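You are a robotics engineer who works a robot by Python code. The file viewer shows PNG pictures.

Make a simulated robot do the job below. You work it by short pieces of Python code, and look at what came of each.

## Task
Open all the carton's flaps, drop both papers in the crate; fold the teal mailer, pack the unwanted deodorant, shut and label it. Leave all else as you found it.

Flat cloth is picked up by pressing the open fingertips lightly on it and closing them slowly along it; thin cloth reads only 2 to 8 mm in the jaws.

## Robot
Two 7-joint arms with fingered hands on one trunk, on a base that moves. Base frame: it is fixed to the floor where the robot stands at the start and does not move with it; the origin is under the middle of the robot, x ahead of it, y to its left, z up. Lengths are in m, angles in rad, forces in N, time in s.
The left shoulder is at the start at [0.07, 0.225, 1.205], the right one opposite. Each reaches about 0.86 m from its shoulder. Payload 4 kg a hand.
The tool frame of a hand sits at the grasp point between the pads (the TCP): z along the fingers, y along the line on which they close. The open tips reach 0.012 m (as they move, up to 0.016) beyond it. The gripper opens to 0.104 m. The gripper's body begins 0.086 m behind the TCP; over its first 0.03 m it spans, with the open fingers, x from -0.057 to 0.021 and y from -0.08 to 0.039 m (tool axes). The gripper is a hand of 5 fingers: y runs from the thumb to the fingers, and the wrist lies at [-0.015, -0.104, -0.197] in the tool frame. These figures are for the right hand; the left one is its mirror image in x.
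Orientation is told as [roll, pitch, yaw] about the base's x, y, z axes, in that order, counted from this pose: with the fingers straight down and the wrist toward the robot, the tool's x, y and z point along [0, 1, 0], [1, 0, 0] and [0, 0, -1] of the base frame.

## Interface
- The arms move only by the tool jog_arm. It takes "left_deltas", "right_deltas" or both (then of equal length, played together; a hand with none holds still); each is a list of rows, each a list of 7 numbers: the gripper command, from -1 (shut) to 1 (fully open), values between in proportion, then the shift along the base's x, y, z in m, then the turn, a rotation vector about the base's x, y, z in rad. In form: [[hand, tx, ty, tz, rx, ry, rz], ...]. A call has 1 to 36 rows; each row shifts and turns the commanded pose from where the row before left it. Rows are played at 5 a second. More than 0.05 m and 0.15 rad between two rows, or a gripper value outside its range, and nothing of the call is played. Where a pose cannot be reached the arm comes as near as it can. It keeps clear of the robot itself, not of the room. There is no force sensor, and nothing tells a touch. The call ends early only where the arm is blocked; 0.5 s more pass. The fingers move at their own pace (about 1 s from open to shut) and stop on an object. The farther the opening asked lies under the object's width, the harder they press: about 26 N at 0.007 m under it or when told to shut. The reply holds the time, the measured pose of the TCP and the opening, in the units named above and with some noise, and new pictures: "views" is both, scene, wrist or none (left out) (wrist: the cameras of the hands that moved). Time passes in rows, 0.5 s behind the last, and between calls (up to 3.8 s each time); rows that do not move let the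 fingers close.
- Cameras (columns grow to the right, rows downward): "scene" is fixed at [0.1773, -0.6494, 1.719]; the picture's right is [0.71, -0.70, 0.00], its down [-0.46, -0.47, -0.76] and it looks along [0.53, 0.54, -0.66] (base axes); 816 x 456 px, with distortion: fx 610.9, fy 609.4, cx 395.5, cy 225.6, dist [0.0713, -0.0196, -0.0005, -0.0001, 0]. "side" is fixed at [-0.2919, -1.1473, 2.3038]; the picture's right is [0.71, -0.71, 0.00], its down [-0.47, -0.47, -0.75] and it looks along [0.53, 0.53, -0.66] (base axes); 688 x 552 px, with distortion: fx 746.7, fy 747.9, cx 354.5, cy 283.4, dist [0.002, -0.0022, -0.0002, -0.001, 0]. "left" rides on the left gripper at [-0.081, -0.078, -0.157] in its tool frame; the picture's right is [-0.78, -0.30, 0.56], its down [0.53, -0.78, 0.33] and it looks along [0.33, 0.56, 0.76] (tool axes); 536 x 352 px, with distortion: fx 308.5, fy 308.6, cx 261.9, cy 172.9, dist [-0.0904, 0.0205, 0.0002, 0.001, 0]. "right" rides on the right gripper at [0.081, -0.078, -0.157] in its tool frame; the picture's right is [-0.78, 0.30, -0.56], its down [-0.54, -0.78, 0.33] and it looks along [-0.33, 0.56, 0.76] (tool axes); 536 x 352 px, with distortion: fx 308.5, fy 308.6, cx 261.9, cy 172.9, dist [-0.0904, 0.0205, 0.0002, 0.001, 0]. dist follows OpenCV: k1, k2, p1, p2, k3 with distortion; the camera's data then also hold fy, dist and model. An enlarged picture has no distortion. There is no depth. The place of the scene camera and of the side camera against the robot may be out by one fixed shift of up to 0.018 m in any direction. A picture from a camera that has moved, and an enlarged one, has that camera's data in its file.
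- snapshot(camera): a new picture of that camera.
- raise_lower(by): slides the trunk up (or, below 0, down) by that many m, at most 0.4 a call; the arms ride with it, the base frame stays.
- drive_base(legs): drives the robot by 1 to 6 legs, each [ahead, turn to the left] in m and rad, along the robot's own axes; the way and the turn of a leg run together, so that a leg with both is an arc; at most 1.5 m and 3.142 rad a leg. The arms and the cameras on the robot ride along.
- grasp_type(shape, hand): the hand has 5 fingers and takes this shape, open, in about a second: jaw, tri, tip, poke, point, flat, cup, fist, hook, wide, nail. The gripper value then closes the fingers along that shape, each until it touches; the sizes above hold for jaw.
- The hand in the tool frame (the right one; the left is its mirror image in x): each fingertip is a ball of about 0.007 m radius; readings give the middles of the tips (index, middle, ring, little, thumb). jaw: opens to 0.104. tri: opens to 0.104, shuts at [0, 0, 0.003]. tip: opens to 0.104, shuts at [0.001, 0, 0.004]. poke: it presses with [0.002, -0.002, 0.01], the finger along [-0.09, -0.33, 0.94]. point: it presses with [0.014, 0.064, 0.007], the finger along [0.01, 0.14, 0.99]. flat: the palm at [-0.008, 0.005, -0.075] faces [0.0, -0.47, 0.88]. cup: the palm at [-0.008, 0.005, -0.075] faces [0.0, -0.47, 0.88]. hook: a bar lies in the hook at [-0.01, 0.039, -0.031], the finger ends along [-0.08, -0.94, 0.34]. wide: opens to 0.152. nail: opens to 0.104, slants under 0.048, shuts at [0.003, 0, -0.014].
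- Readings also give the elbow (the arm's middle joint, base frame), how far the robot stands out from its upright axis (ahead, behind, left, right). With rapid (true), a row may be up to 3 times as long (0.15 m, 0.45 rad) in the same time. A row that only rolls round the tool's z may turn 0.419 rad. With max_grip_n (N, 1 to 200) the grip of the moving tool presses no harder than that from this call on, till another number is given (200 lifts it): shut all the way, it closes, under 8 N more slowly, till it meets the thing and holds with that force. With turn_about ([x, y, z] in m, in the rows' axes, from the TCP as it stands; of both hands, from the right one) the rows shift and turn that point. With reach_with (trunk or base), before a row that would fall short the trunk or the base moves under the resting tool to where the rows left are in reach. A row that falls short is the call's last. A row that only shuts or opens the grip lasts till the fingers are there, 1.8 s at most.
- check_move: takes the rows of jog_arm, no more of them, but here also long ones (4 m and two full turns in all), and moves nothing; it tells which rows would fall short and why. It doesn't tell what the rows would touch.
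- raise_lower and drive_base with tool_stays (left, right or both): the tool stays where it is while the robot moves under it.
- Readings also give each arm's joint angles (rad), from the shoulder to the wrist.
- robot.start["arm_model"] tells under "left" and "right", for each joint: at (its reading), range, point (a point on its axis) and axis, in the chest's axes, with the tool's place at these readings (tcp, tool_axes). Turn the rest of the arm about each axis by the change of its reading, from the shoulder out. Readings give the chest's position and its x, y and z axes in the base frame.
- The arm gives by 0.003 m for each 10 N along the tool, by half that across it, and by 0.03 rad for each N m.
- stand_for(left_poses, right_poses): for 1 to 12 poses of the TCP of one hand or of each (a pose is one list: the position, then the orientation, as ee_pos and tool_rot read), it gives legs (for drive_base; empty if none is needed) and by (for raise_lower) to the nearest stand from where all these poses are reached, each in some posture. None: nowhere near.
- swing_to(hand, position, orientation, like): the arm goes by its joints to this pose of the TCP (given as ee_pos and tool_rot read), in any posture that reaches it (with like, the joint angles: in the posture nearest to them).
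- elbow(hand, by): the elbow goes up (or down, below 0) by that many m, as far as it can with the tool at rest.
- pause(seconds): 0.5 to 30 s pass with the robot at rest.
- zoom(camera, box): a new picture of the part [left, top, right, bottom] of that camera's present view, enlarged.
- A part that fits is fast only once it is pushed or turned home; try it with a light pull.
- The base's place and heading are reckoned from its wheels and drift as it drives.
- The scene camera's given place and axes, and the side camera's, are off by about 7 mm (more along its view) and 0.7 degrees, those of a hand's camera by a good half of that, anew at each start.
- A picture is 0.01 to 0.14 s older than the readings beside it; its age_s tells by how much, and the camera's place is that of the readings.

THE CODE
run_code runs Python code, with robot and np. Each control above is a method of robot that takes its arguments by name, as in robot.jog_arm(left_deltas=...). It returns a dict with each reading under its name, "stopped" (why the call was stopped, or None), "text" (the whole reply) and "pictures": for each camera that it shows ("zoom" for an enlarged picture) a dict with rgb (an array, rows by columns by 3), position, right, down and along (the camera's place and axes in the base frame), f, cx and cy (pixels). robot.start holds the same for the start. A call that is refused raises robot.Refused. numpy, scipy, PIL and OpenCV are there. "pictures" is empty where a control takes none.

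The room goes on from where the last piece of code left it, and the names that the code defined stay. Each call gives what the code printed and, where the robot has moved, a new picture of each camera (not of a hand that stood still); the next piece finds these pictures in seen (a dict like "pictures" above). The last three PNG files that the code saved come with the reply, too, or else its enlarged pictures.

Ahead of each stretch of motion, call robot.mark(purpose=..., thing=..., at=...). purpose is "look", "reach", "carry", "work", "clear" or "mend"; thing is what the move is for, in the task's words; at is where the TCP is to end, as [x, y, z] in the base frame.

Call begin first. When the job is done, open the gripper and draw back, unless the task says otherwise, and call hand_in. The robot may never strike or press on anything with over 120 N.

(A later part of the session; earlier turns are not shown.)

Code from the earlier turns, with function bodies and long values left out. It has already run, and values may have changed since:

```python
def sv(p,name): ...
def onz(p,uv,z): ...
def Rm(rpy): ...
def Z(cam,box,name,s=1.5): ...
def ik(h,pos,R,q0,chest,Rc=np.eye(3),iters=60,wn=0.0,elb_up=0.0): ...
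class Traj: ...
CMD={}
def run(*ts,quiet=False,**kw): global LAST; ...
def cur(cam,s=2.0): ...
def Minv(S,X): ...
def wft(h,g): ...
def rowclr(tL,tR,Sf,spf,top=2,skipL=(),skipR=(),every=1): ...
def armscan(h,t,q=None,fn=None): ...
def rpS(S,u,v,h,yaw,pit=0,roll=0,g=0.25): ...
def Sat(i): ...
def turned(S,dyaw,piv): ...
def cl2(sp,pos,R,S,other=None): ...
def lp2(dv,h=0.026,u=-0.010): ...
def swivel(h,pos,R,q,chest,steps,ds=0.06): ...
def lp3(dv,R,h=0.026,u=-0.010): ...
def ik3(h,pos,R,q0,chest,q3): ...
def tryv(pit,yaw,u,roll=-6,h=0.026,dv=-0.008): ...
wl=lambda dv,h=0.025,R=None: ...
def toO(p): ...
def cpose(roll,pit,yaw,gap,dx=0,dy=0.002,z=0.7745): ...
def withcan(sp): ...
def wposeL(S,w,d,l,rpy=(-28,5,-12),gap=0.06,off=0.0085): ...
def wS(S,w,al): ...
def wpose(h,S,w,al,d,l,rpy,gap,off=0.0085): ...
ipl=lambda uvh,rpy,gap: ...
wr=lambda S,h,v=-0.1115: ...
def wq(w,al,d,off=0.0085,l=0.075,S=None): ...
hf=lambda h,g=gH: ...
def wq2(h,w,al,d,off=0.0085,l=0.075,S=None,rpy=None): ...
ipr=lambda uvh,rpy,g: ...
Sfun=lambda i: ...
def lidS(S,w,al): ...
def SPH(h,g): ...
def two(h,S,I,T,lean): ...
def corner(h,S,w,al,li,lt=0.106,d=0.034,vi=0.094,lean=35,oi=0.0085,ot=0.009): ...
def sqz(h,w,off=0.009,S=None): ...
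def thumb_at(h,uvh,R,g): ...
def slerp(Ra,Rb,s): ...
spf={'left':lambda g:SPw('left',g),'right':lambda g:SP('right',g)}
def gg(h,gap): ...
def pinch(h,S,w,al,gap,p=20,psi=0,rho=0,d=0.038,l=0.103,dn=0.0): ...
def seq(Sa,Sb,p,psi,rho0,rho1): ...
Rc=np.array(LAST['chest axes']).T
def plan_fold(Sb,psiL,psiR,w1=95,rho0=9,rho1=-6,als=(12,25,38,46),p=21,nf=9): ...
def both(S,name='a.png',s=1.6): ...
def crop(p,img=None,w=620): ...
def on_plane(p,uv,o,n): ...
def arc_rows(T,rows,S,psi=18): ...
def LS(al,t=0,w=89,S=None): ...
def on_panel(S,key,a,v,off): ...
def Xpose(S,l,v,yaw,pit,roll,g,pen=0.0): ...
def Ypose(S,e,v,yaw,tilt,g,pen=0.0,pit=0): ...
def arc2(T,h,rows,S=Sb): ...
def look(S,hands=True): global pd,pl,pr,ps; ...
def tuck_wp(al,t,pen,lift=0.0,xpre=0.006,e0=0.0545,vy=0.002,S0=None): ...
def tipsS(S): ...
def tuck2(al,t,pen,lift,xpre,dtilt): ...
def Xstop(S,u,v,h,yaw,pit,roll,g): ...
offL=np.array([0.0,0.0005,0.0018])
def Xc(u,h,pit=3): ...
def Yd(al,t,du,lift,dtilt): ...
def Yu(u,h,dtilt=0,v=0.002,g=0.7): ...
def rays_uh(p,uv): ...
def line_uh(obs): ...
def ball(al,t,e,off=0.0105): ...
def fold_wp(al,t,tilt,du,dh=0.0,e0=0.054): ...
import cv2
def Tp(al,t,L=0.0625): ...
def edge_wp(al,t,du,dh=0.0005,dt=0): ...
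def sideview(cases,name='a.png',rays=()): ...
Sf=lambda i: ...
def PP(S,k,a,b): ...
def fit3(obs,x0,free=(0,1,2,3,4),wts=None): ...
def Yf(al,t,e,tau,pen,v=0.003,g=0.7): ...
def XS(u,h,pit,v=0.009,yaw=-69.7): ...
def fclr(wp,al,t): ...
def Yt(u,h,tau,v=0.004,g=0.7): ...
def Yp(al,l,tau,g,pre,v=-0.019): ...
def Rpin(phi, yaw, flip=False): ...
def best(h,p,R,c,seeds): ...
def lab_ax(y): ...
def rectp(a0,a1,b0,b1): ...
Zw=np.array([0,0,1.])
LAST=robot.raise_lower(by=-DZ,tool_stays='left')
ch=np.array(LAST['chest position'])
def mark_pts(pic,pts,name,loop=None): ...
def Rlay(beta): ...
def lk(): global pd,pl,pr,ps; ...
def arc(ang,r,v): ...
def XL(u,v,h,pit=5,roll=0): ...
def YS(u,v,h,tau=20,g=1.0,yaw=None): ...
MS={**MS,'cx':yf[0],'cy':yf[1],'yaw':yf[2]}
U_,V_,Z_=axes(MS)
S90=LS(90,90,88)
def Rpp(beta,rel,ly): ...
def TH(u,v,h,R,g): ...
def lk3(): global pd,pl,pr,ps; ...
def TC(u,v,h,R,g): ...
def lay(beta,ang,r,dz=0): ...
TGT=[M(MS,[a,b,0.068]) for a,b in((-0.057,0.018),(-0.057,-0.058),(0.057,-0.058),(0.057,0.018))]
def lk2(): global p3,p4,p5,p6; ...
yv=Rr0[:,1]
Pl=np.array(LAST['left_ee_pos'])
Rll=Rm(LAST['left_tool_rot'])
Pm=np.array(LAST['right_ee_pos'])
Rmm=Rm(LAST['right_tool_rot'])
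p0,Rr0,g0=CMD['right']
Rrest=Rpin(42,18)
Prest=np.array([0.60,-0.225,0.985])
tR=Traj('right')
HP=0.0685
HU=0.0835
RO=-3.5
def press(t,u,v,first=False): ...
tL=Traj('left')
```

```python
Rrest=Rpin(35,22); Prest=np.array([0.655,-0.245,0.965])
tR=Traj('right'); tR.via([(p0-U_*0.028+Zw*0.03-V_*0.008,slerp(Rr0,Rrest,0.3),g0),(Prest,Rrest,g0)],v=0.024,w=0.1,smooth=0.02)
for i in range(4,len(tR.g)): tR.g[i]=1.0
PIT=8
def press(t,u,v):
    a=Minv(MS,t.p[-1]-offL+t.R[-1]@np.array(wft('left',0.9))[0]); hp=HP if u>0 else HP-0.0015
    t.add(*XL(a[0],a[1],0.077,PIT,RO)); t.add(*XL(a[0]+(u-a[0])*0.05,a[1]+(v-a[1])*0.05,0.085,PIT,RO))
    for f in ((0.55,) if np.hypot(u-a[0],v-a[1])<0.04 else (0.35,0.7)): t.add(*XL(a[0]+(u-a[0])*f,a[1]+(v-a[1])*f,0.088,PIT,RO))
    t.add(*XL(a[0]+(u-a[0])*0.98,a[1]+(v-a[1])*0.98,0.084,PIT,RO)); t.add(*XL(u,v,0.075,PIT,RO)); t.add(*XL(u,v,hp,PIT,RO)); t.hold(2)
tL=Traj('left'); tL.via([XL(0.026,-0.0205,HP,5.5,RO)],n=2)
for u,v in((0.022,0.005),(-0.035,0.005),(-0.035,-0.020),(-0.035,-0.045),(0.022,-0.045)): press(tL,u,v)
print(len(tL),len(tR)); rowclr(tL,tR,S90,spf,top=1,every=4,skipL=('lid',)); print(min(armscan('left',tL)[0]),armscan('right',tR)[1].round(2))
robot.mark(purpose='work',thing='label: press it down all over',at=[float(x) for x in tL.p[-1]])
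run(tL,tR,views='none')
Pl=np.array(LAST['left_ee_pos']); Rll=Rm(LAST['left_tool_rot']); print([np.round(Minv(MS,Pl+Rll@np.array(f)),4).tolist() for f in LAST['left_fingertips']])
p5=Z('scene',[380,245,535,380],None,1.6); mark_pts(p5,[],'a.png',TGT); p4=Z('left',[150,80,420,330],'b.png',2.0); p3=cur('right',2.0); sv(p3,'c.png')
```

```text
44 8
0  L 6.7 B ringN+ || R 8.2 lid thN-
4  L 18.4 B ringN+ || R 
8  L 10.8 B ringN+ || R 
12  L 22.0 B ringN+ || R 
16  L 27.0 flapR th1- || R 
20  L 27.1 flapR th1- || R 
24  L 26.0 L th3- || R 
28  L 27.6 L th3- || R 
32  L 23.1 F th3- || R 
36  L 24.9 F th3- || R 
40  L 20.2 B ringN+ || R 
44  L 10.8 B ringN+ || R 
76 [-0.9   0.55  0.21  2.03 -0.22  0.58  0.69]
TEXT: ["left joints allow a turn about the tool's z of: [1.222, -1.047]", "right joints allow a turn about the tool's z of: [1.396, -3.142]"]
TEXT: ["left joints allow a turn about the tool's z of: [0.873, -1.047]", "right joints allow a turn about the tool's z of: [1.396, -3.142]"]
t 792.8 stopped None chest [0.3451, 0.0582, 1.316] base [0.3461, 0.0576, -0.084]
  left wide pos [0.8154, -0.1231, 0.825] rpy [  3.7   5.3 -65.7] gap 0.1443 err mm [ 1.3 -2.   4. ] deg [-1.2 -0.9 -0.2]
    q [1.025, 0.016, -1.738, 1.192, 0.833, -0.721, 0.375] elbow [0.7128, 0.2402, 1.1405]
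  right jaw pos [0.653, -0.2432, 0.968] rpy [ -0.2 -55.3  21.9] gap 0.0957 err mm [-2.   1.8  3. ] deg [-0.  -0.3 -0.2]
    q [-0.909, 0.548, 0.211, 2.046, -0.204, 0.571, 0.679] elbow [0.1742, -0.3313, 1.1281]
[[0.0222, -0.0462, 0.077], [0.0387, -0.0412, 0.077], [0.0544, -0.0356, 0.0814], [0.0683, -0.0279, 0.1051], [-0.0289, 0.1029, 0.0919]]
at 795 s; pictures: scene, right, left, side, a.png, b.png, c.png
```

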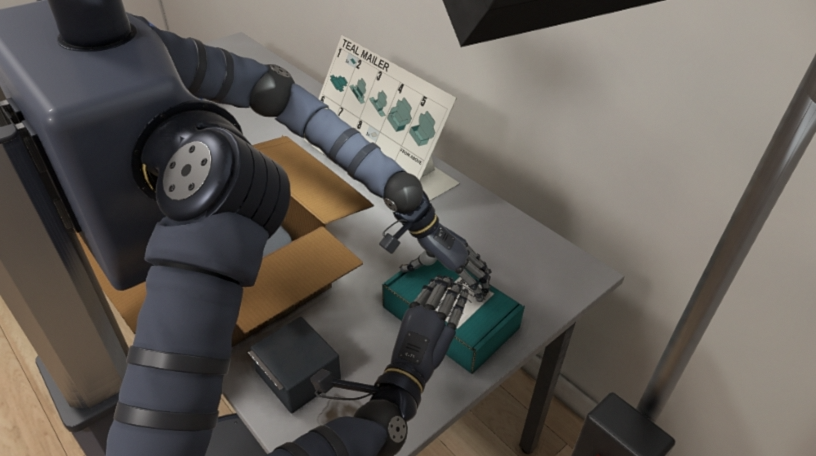

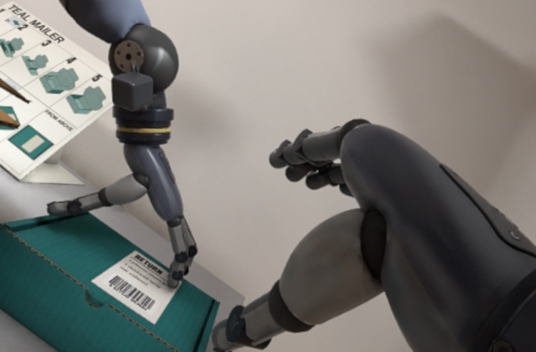

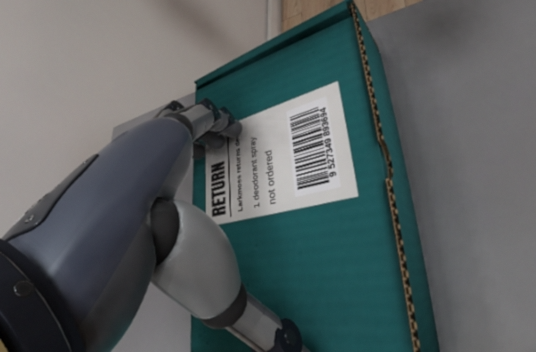

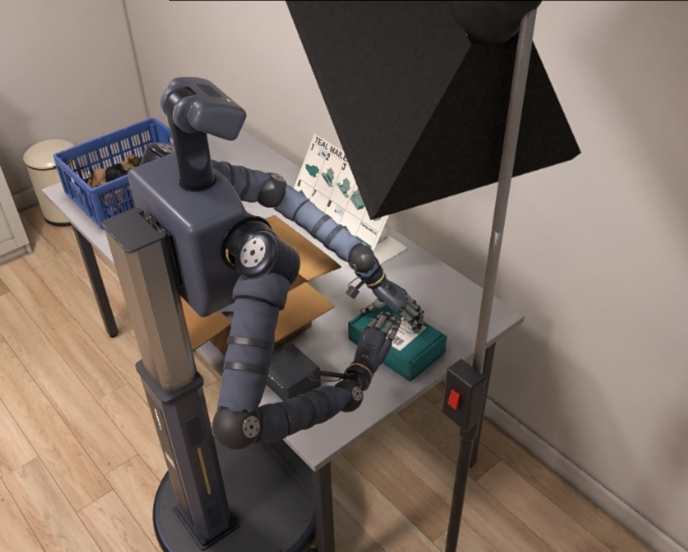

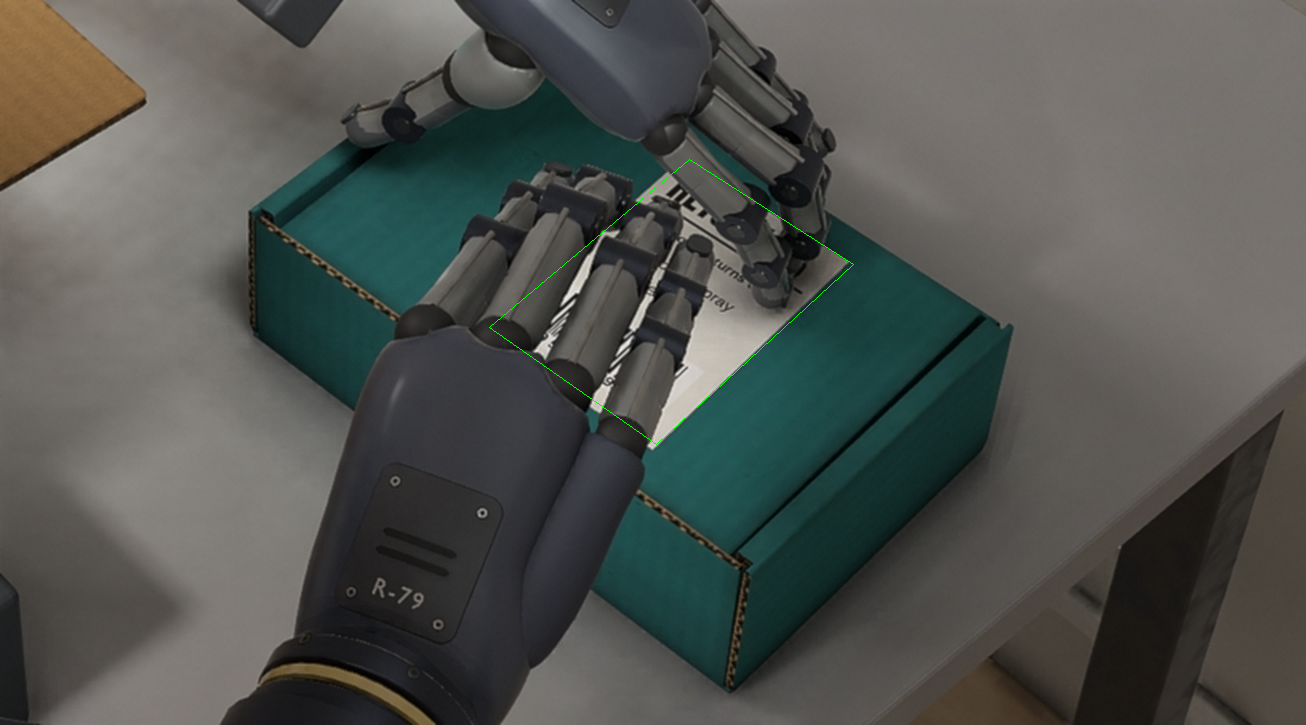

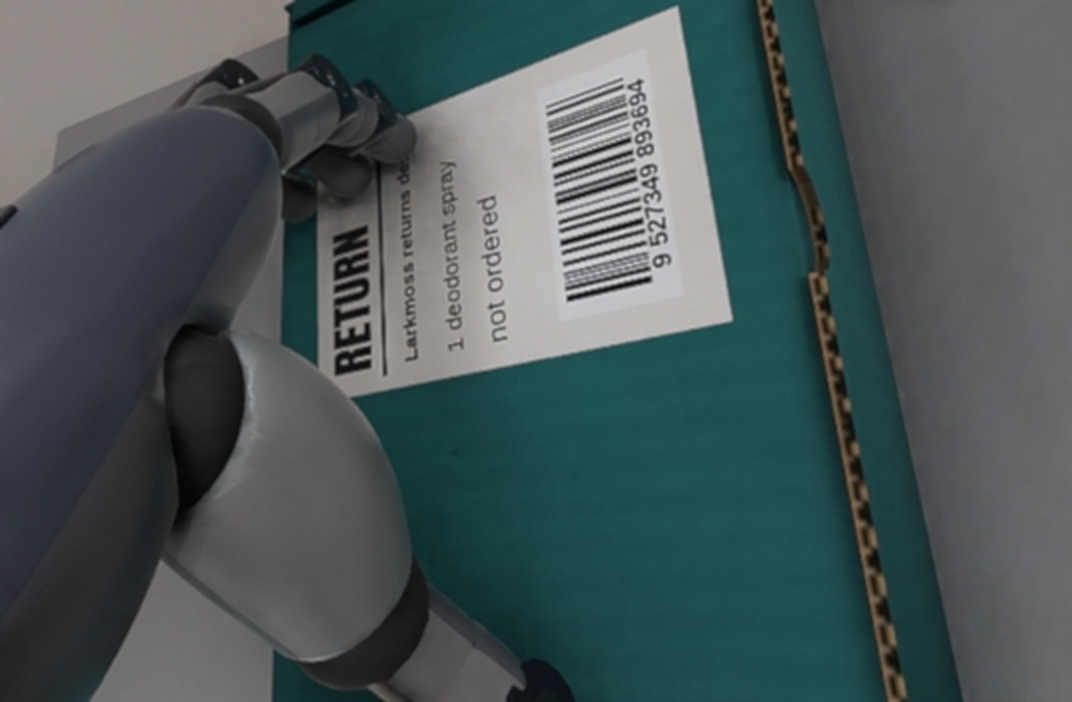

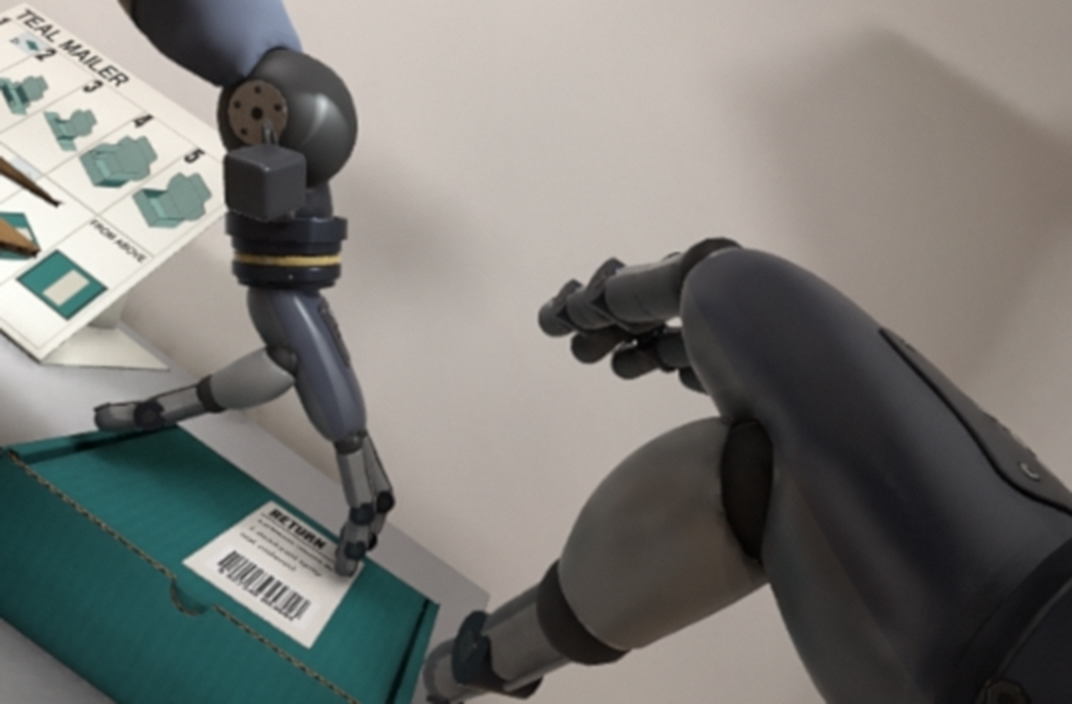

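```python
p0,Rl0,g0=CMD['left']
tL=Traj('left'); tL.via([(p0+Zw*0.04,Rl0,g0),(np.array([0.81,-0.07,0.95]),Rl0,g0),(np.array([0.78,0.03,1.04]),Rl0,g0)],v=0.03,w=0.1,smooth=0.02)
for i in range(3,len(tL.g)): tL.g[i]=1.0
rowclr(tL,None,S90,spf,top=2,every=1,skipL=('lid',)); sc,q=armscan('left',tL); print(sc,q.round(2)); print(robot.check_move(left_deltas=tL.rows())['text'][:40])
el=ik('left',tL.p[-1],tL.R[-1],q,ch,Rc)[3]; print('elbow',el.round(3))
```

```text
0  L 10.8 B ringN+ | 11.7 B ring3+
1  L 19.4 B ringN+ | 20.9 B ring3+
2  L 
3  L 
4  L 
5  L 
6  L 
7  L 
8  L 
9  L 
10  L 
11  L 
[113, 124, 145, 165, 185, 205, 222, 236, 251, 267, 284, 291] [ 1.37  0.57 -1.58  2.05  1.08 -1.09  0.48]
every row is in reach
left fingertips at
elbow [0.729 0.415 1.26 ]
at 797 s; pictures: scene, side
```

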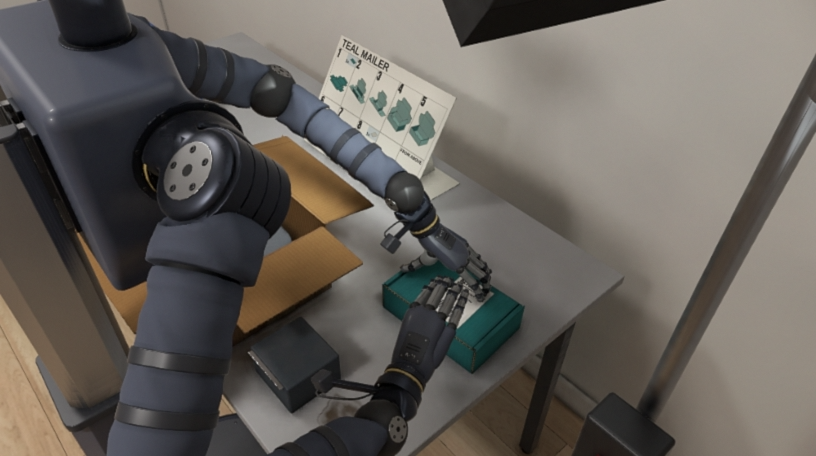

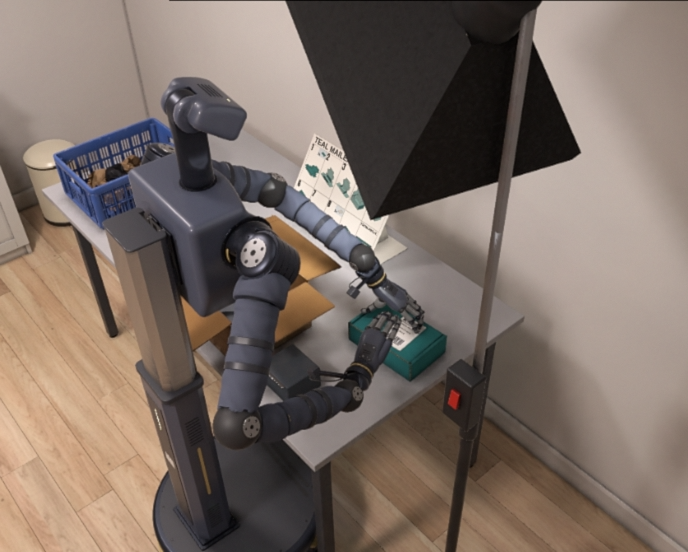

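```python
robot.mark(purpose='clear',thing='labelled teal mailer',at=[float(x) for x in tL.p[-1]])
run(tL,views='none')
pa=Z('right',[0,190,240,352],'a.png',2.0); pb=Z('side',[40,105,350,400],'b.png',1.7); pc=cur('left',2.0); sv(pc,'c.png')
```

```text
TEXT: ["left joints allow a turn about the tool's z of: [3.316, -2.443]"]
t 799.8 stopped None chest [0.3444, 0.0574, 1.3157] base [0.3462, 0.0576, -0.084]
  left wide pos [0.7796, 0.0301, 1.0402] rpy [  3.7   6.5 -65.7] gap 0.1523 err mm [-0.4  0.1  0.2] deg [-0.  -0.5 -0.2]
    q [1.358, 0.576, -1.559, 2.063, 1.075, -1.107, 0.469] elbow [0.7285, 0.4131, 1.2573]
at 802 s; pictures: scene, left, side, a.png, b.png, c.png
```

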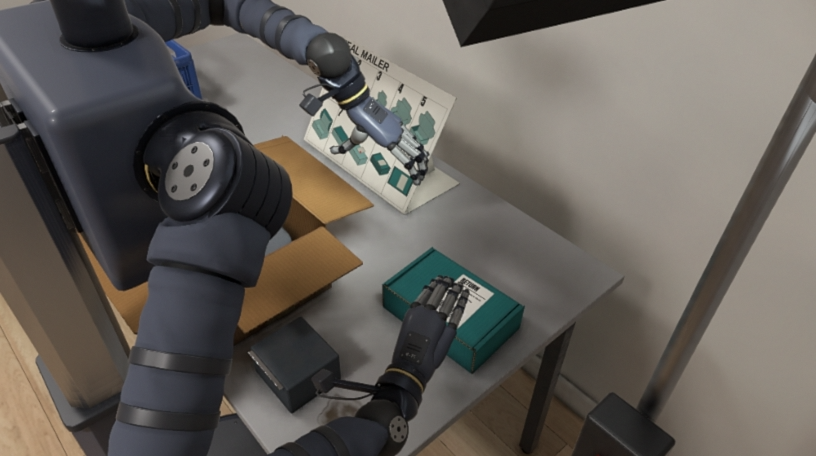

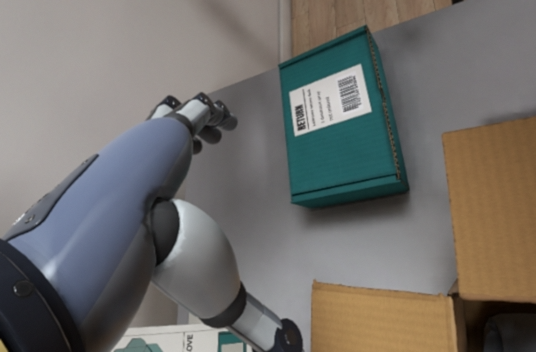

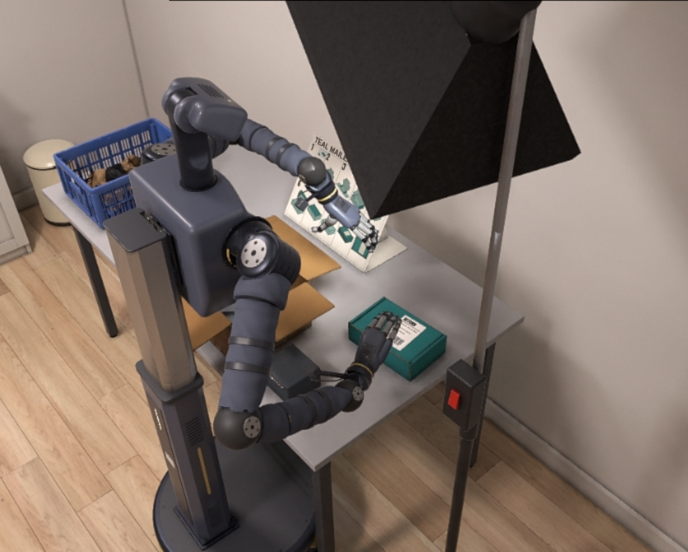

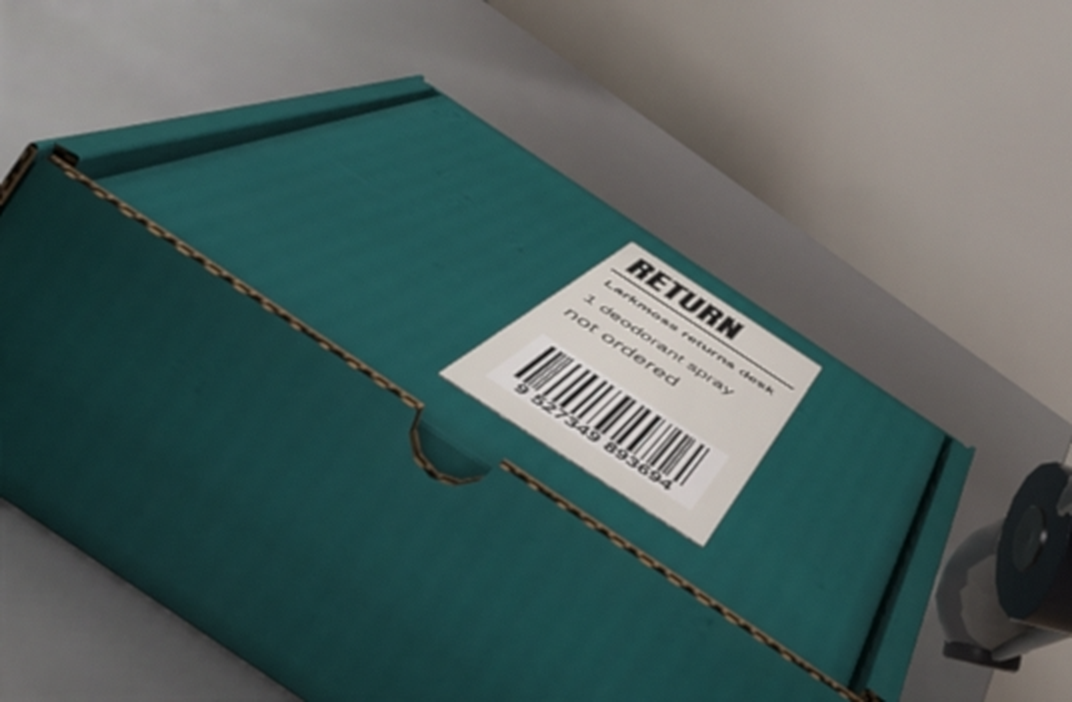

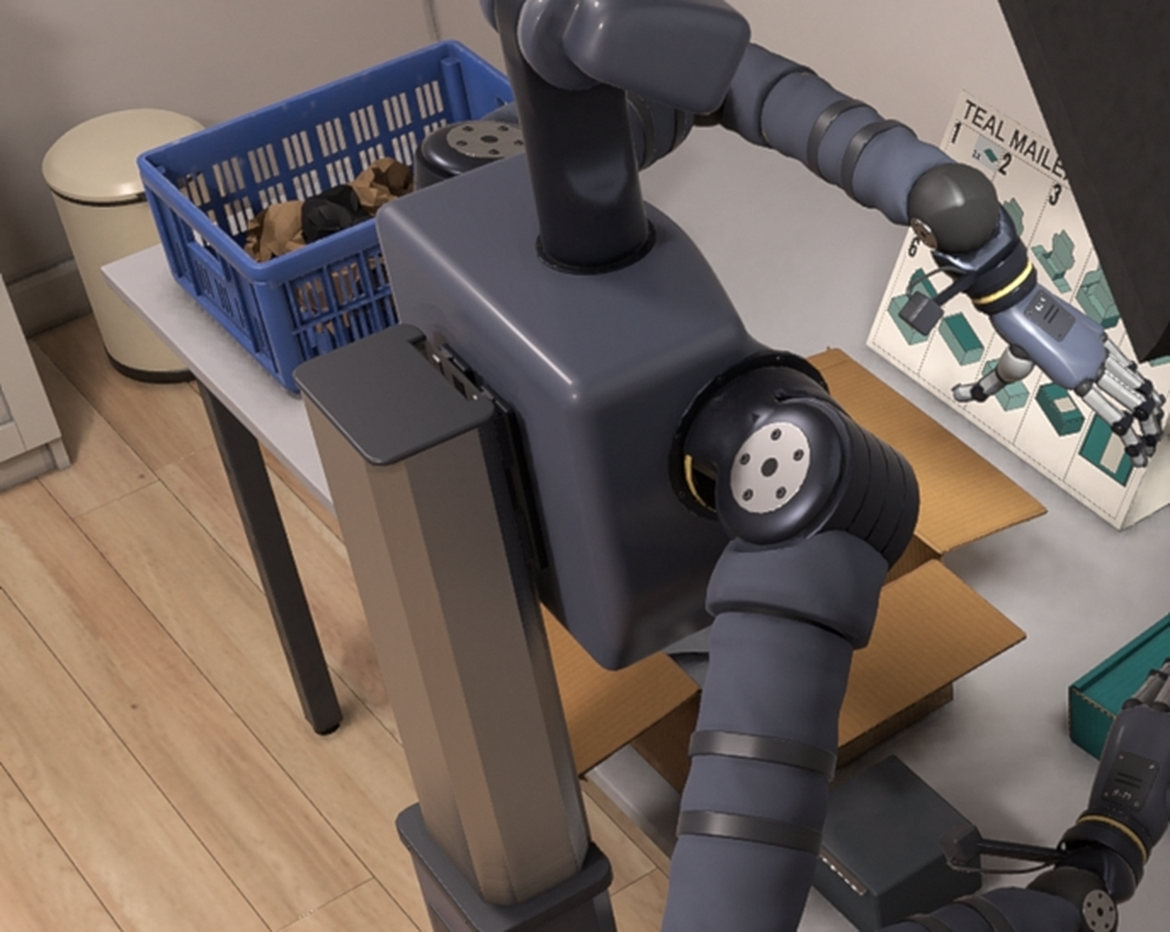

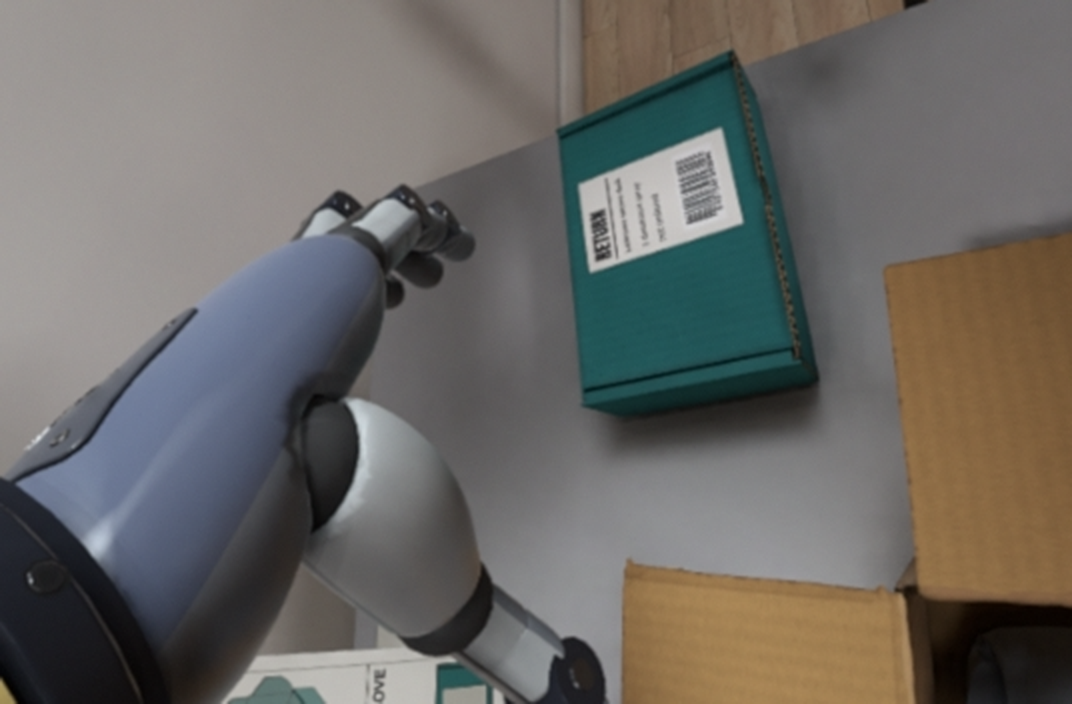

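```python
pa2=Z('right',[0,190,240,352],'a.png',2.0); pl2=Z('left',[260,10,430,220],'b.png',2.0)
a=cv2.cvtColor(pa['rgb'],cv2.COLOR_RGB2GRAY).astype(np.float32); b=cv2.cvtColor(pa2['rgb'],cv2.COLOR_RGB2GRAY).astype(np.float32)
print('shift px',cv2.phaseCorrelate(a[220:560,420:840],b[220:560,420:840]),'mean diff',np.abs(a-b).mean())
print([np.round(Minv(MS,onz(pa2,uv,0.7513+0.068)),3).tolist() for uv in((439,373),(704,547),(821,368),(632,242))])
pc2=Z('scene',[60,120,380,360],'c.png',1.6)
```

```text
shift px ((0.750565318429949, 0.18190465455811022), 0.9816252930174149) mean diff 2.4567573
[[-0.068, 0.017, 0.068], [-0.067, -0.058, 0.068], [0.05, -0.056, 0.068], [0.05, 0.02, 0.068]]
at 805 s; pictures: a.png, b.png, c.png
```

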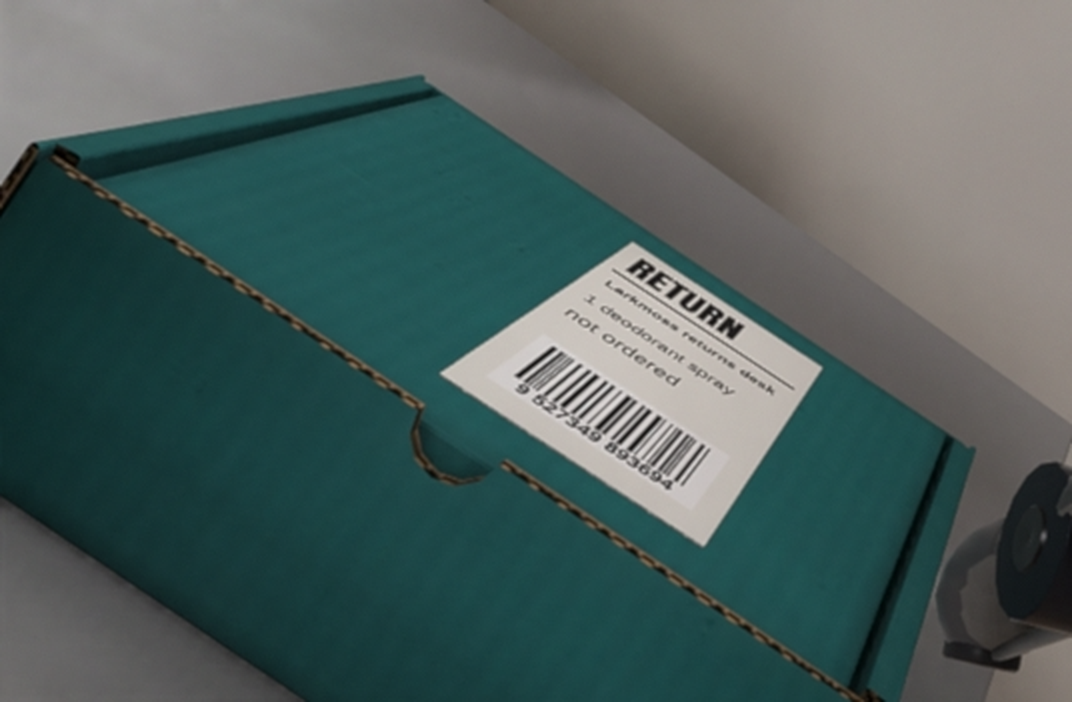

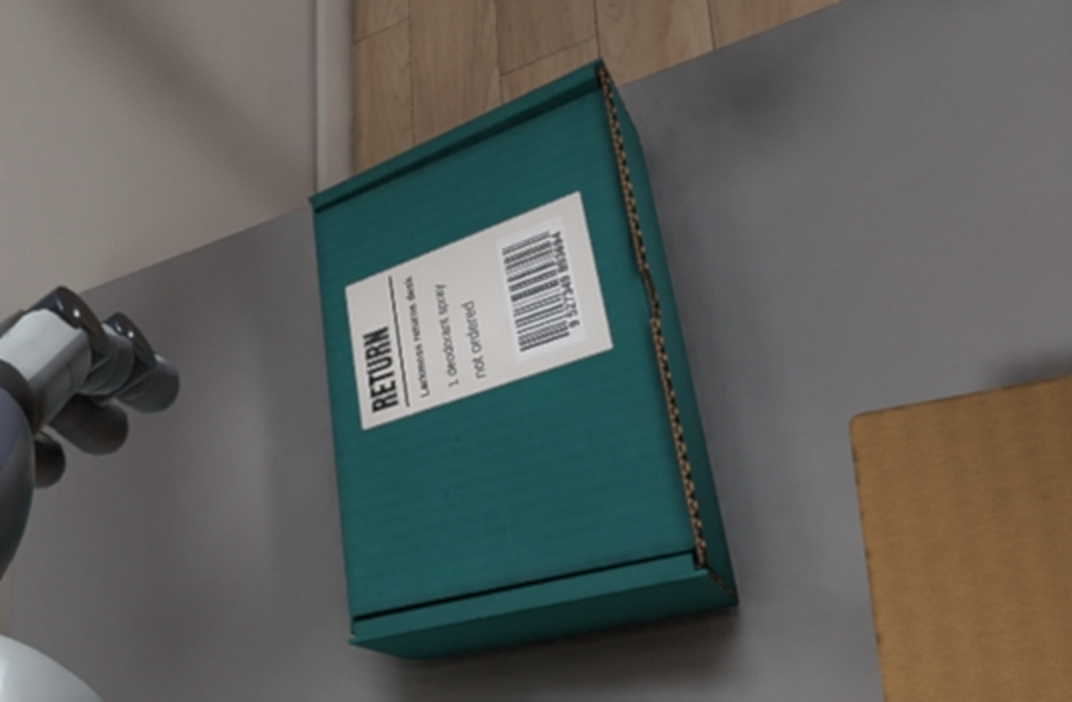

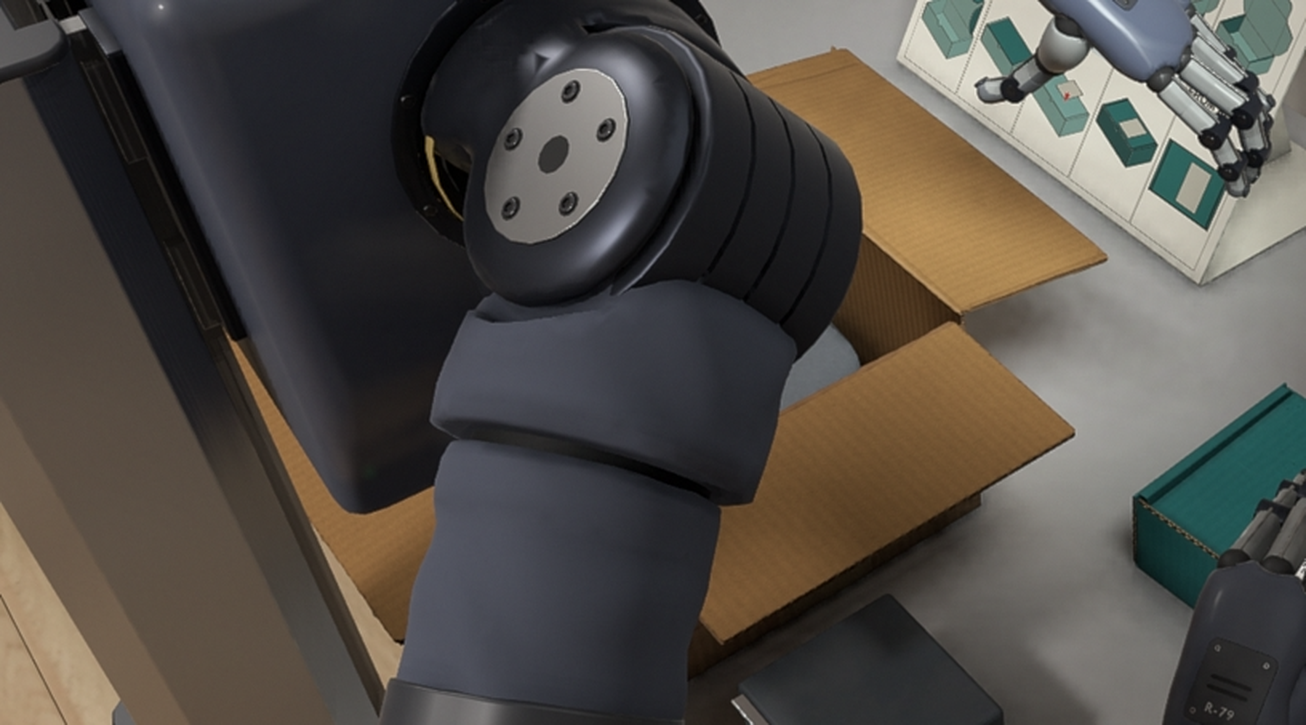

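Request:
hand_in()

```text
Handed in.
```

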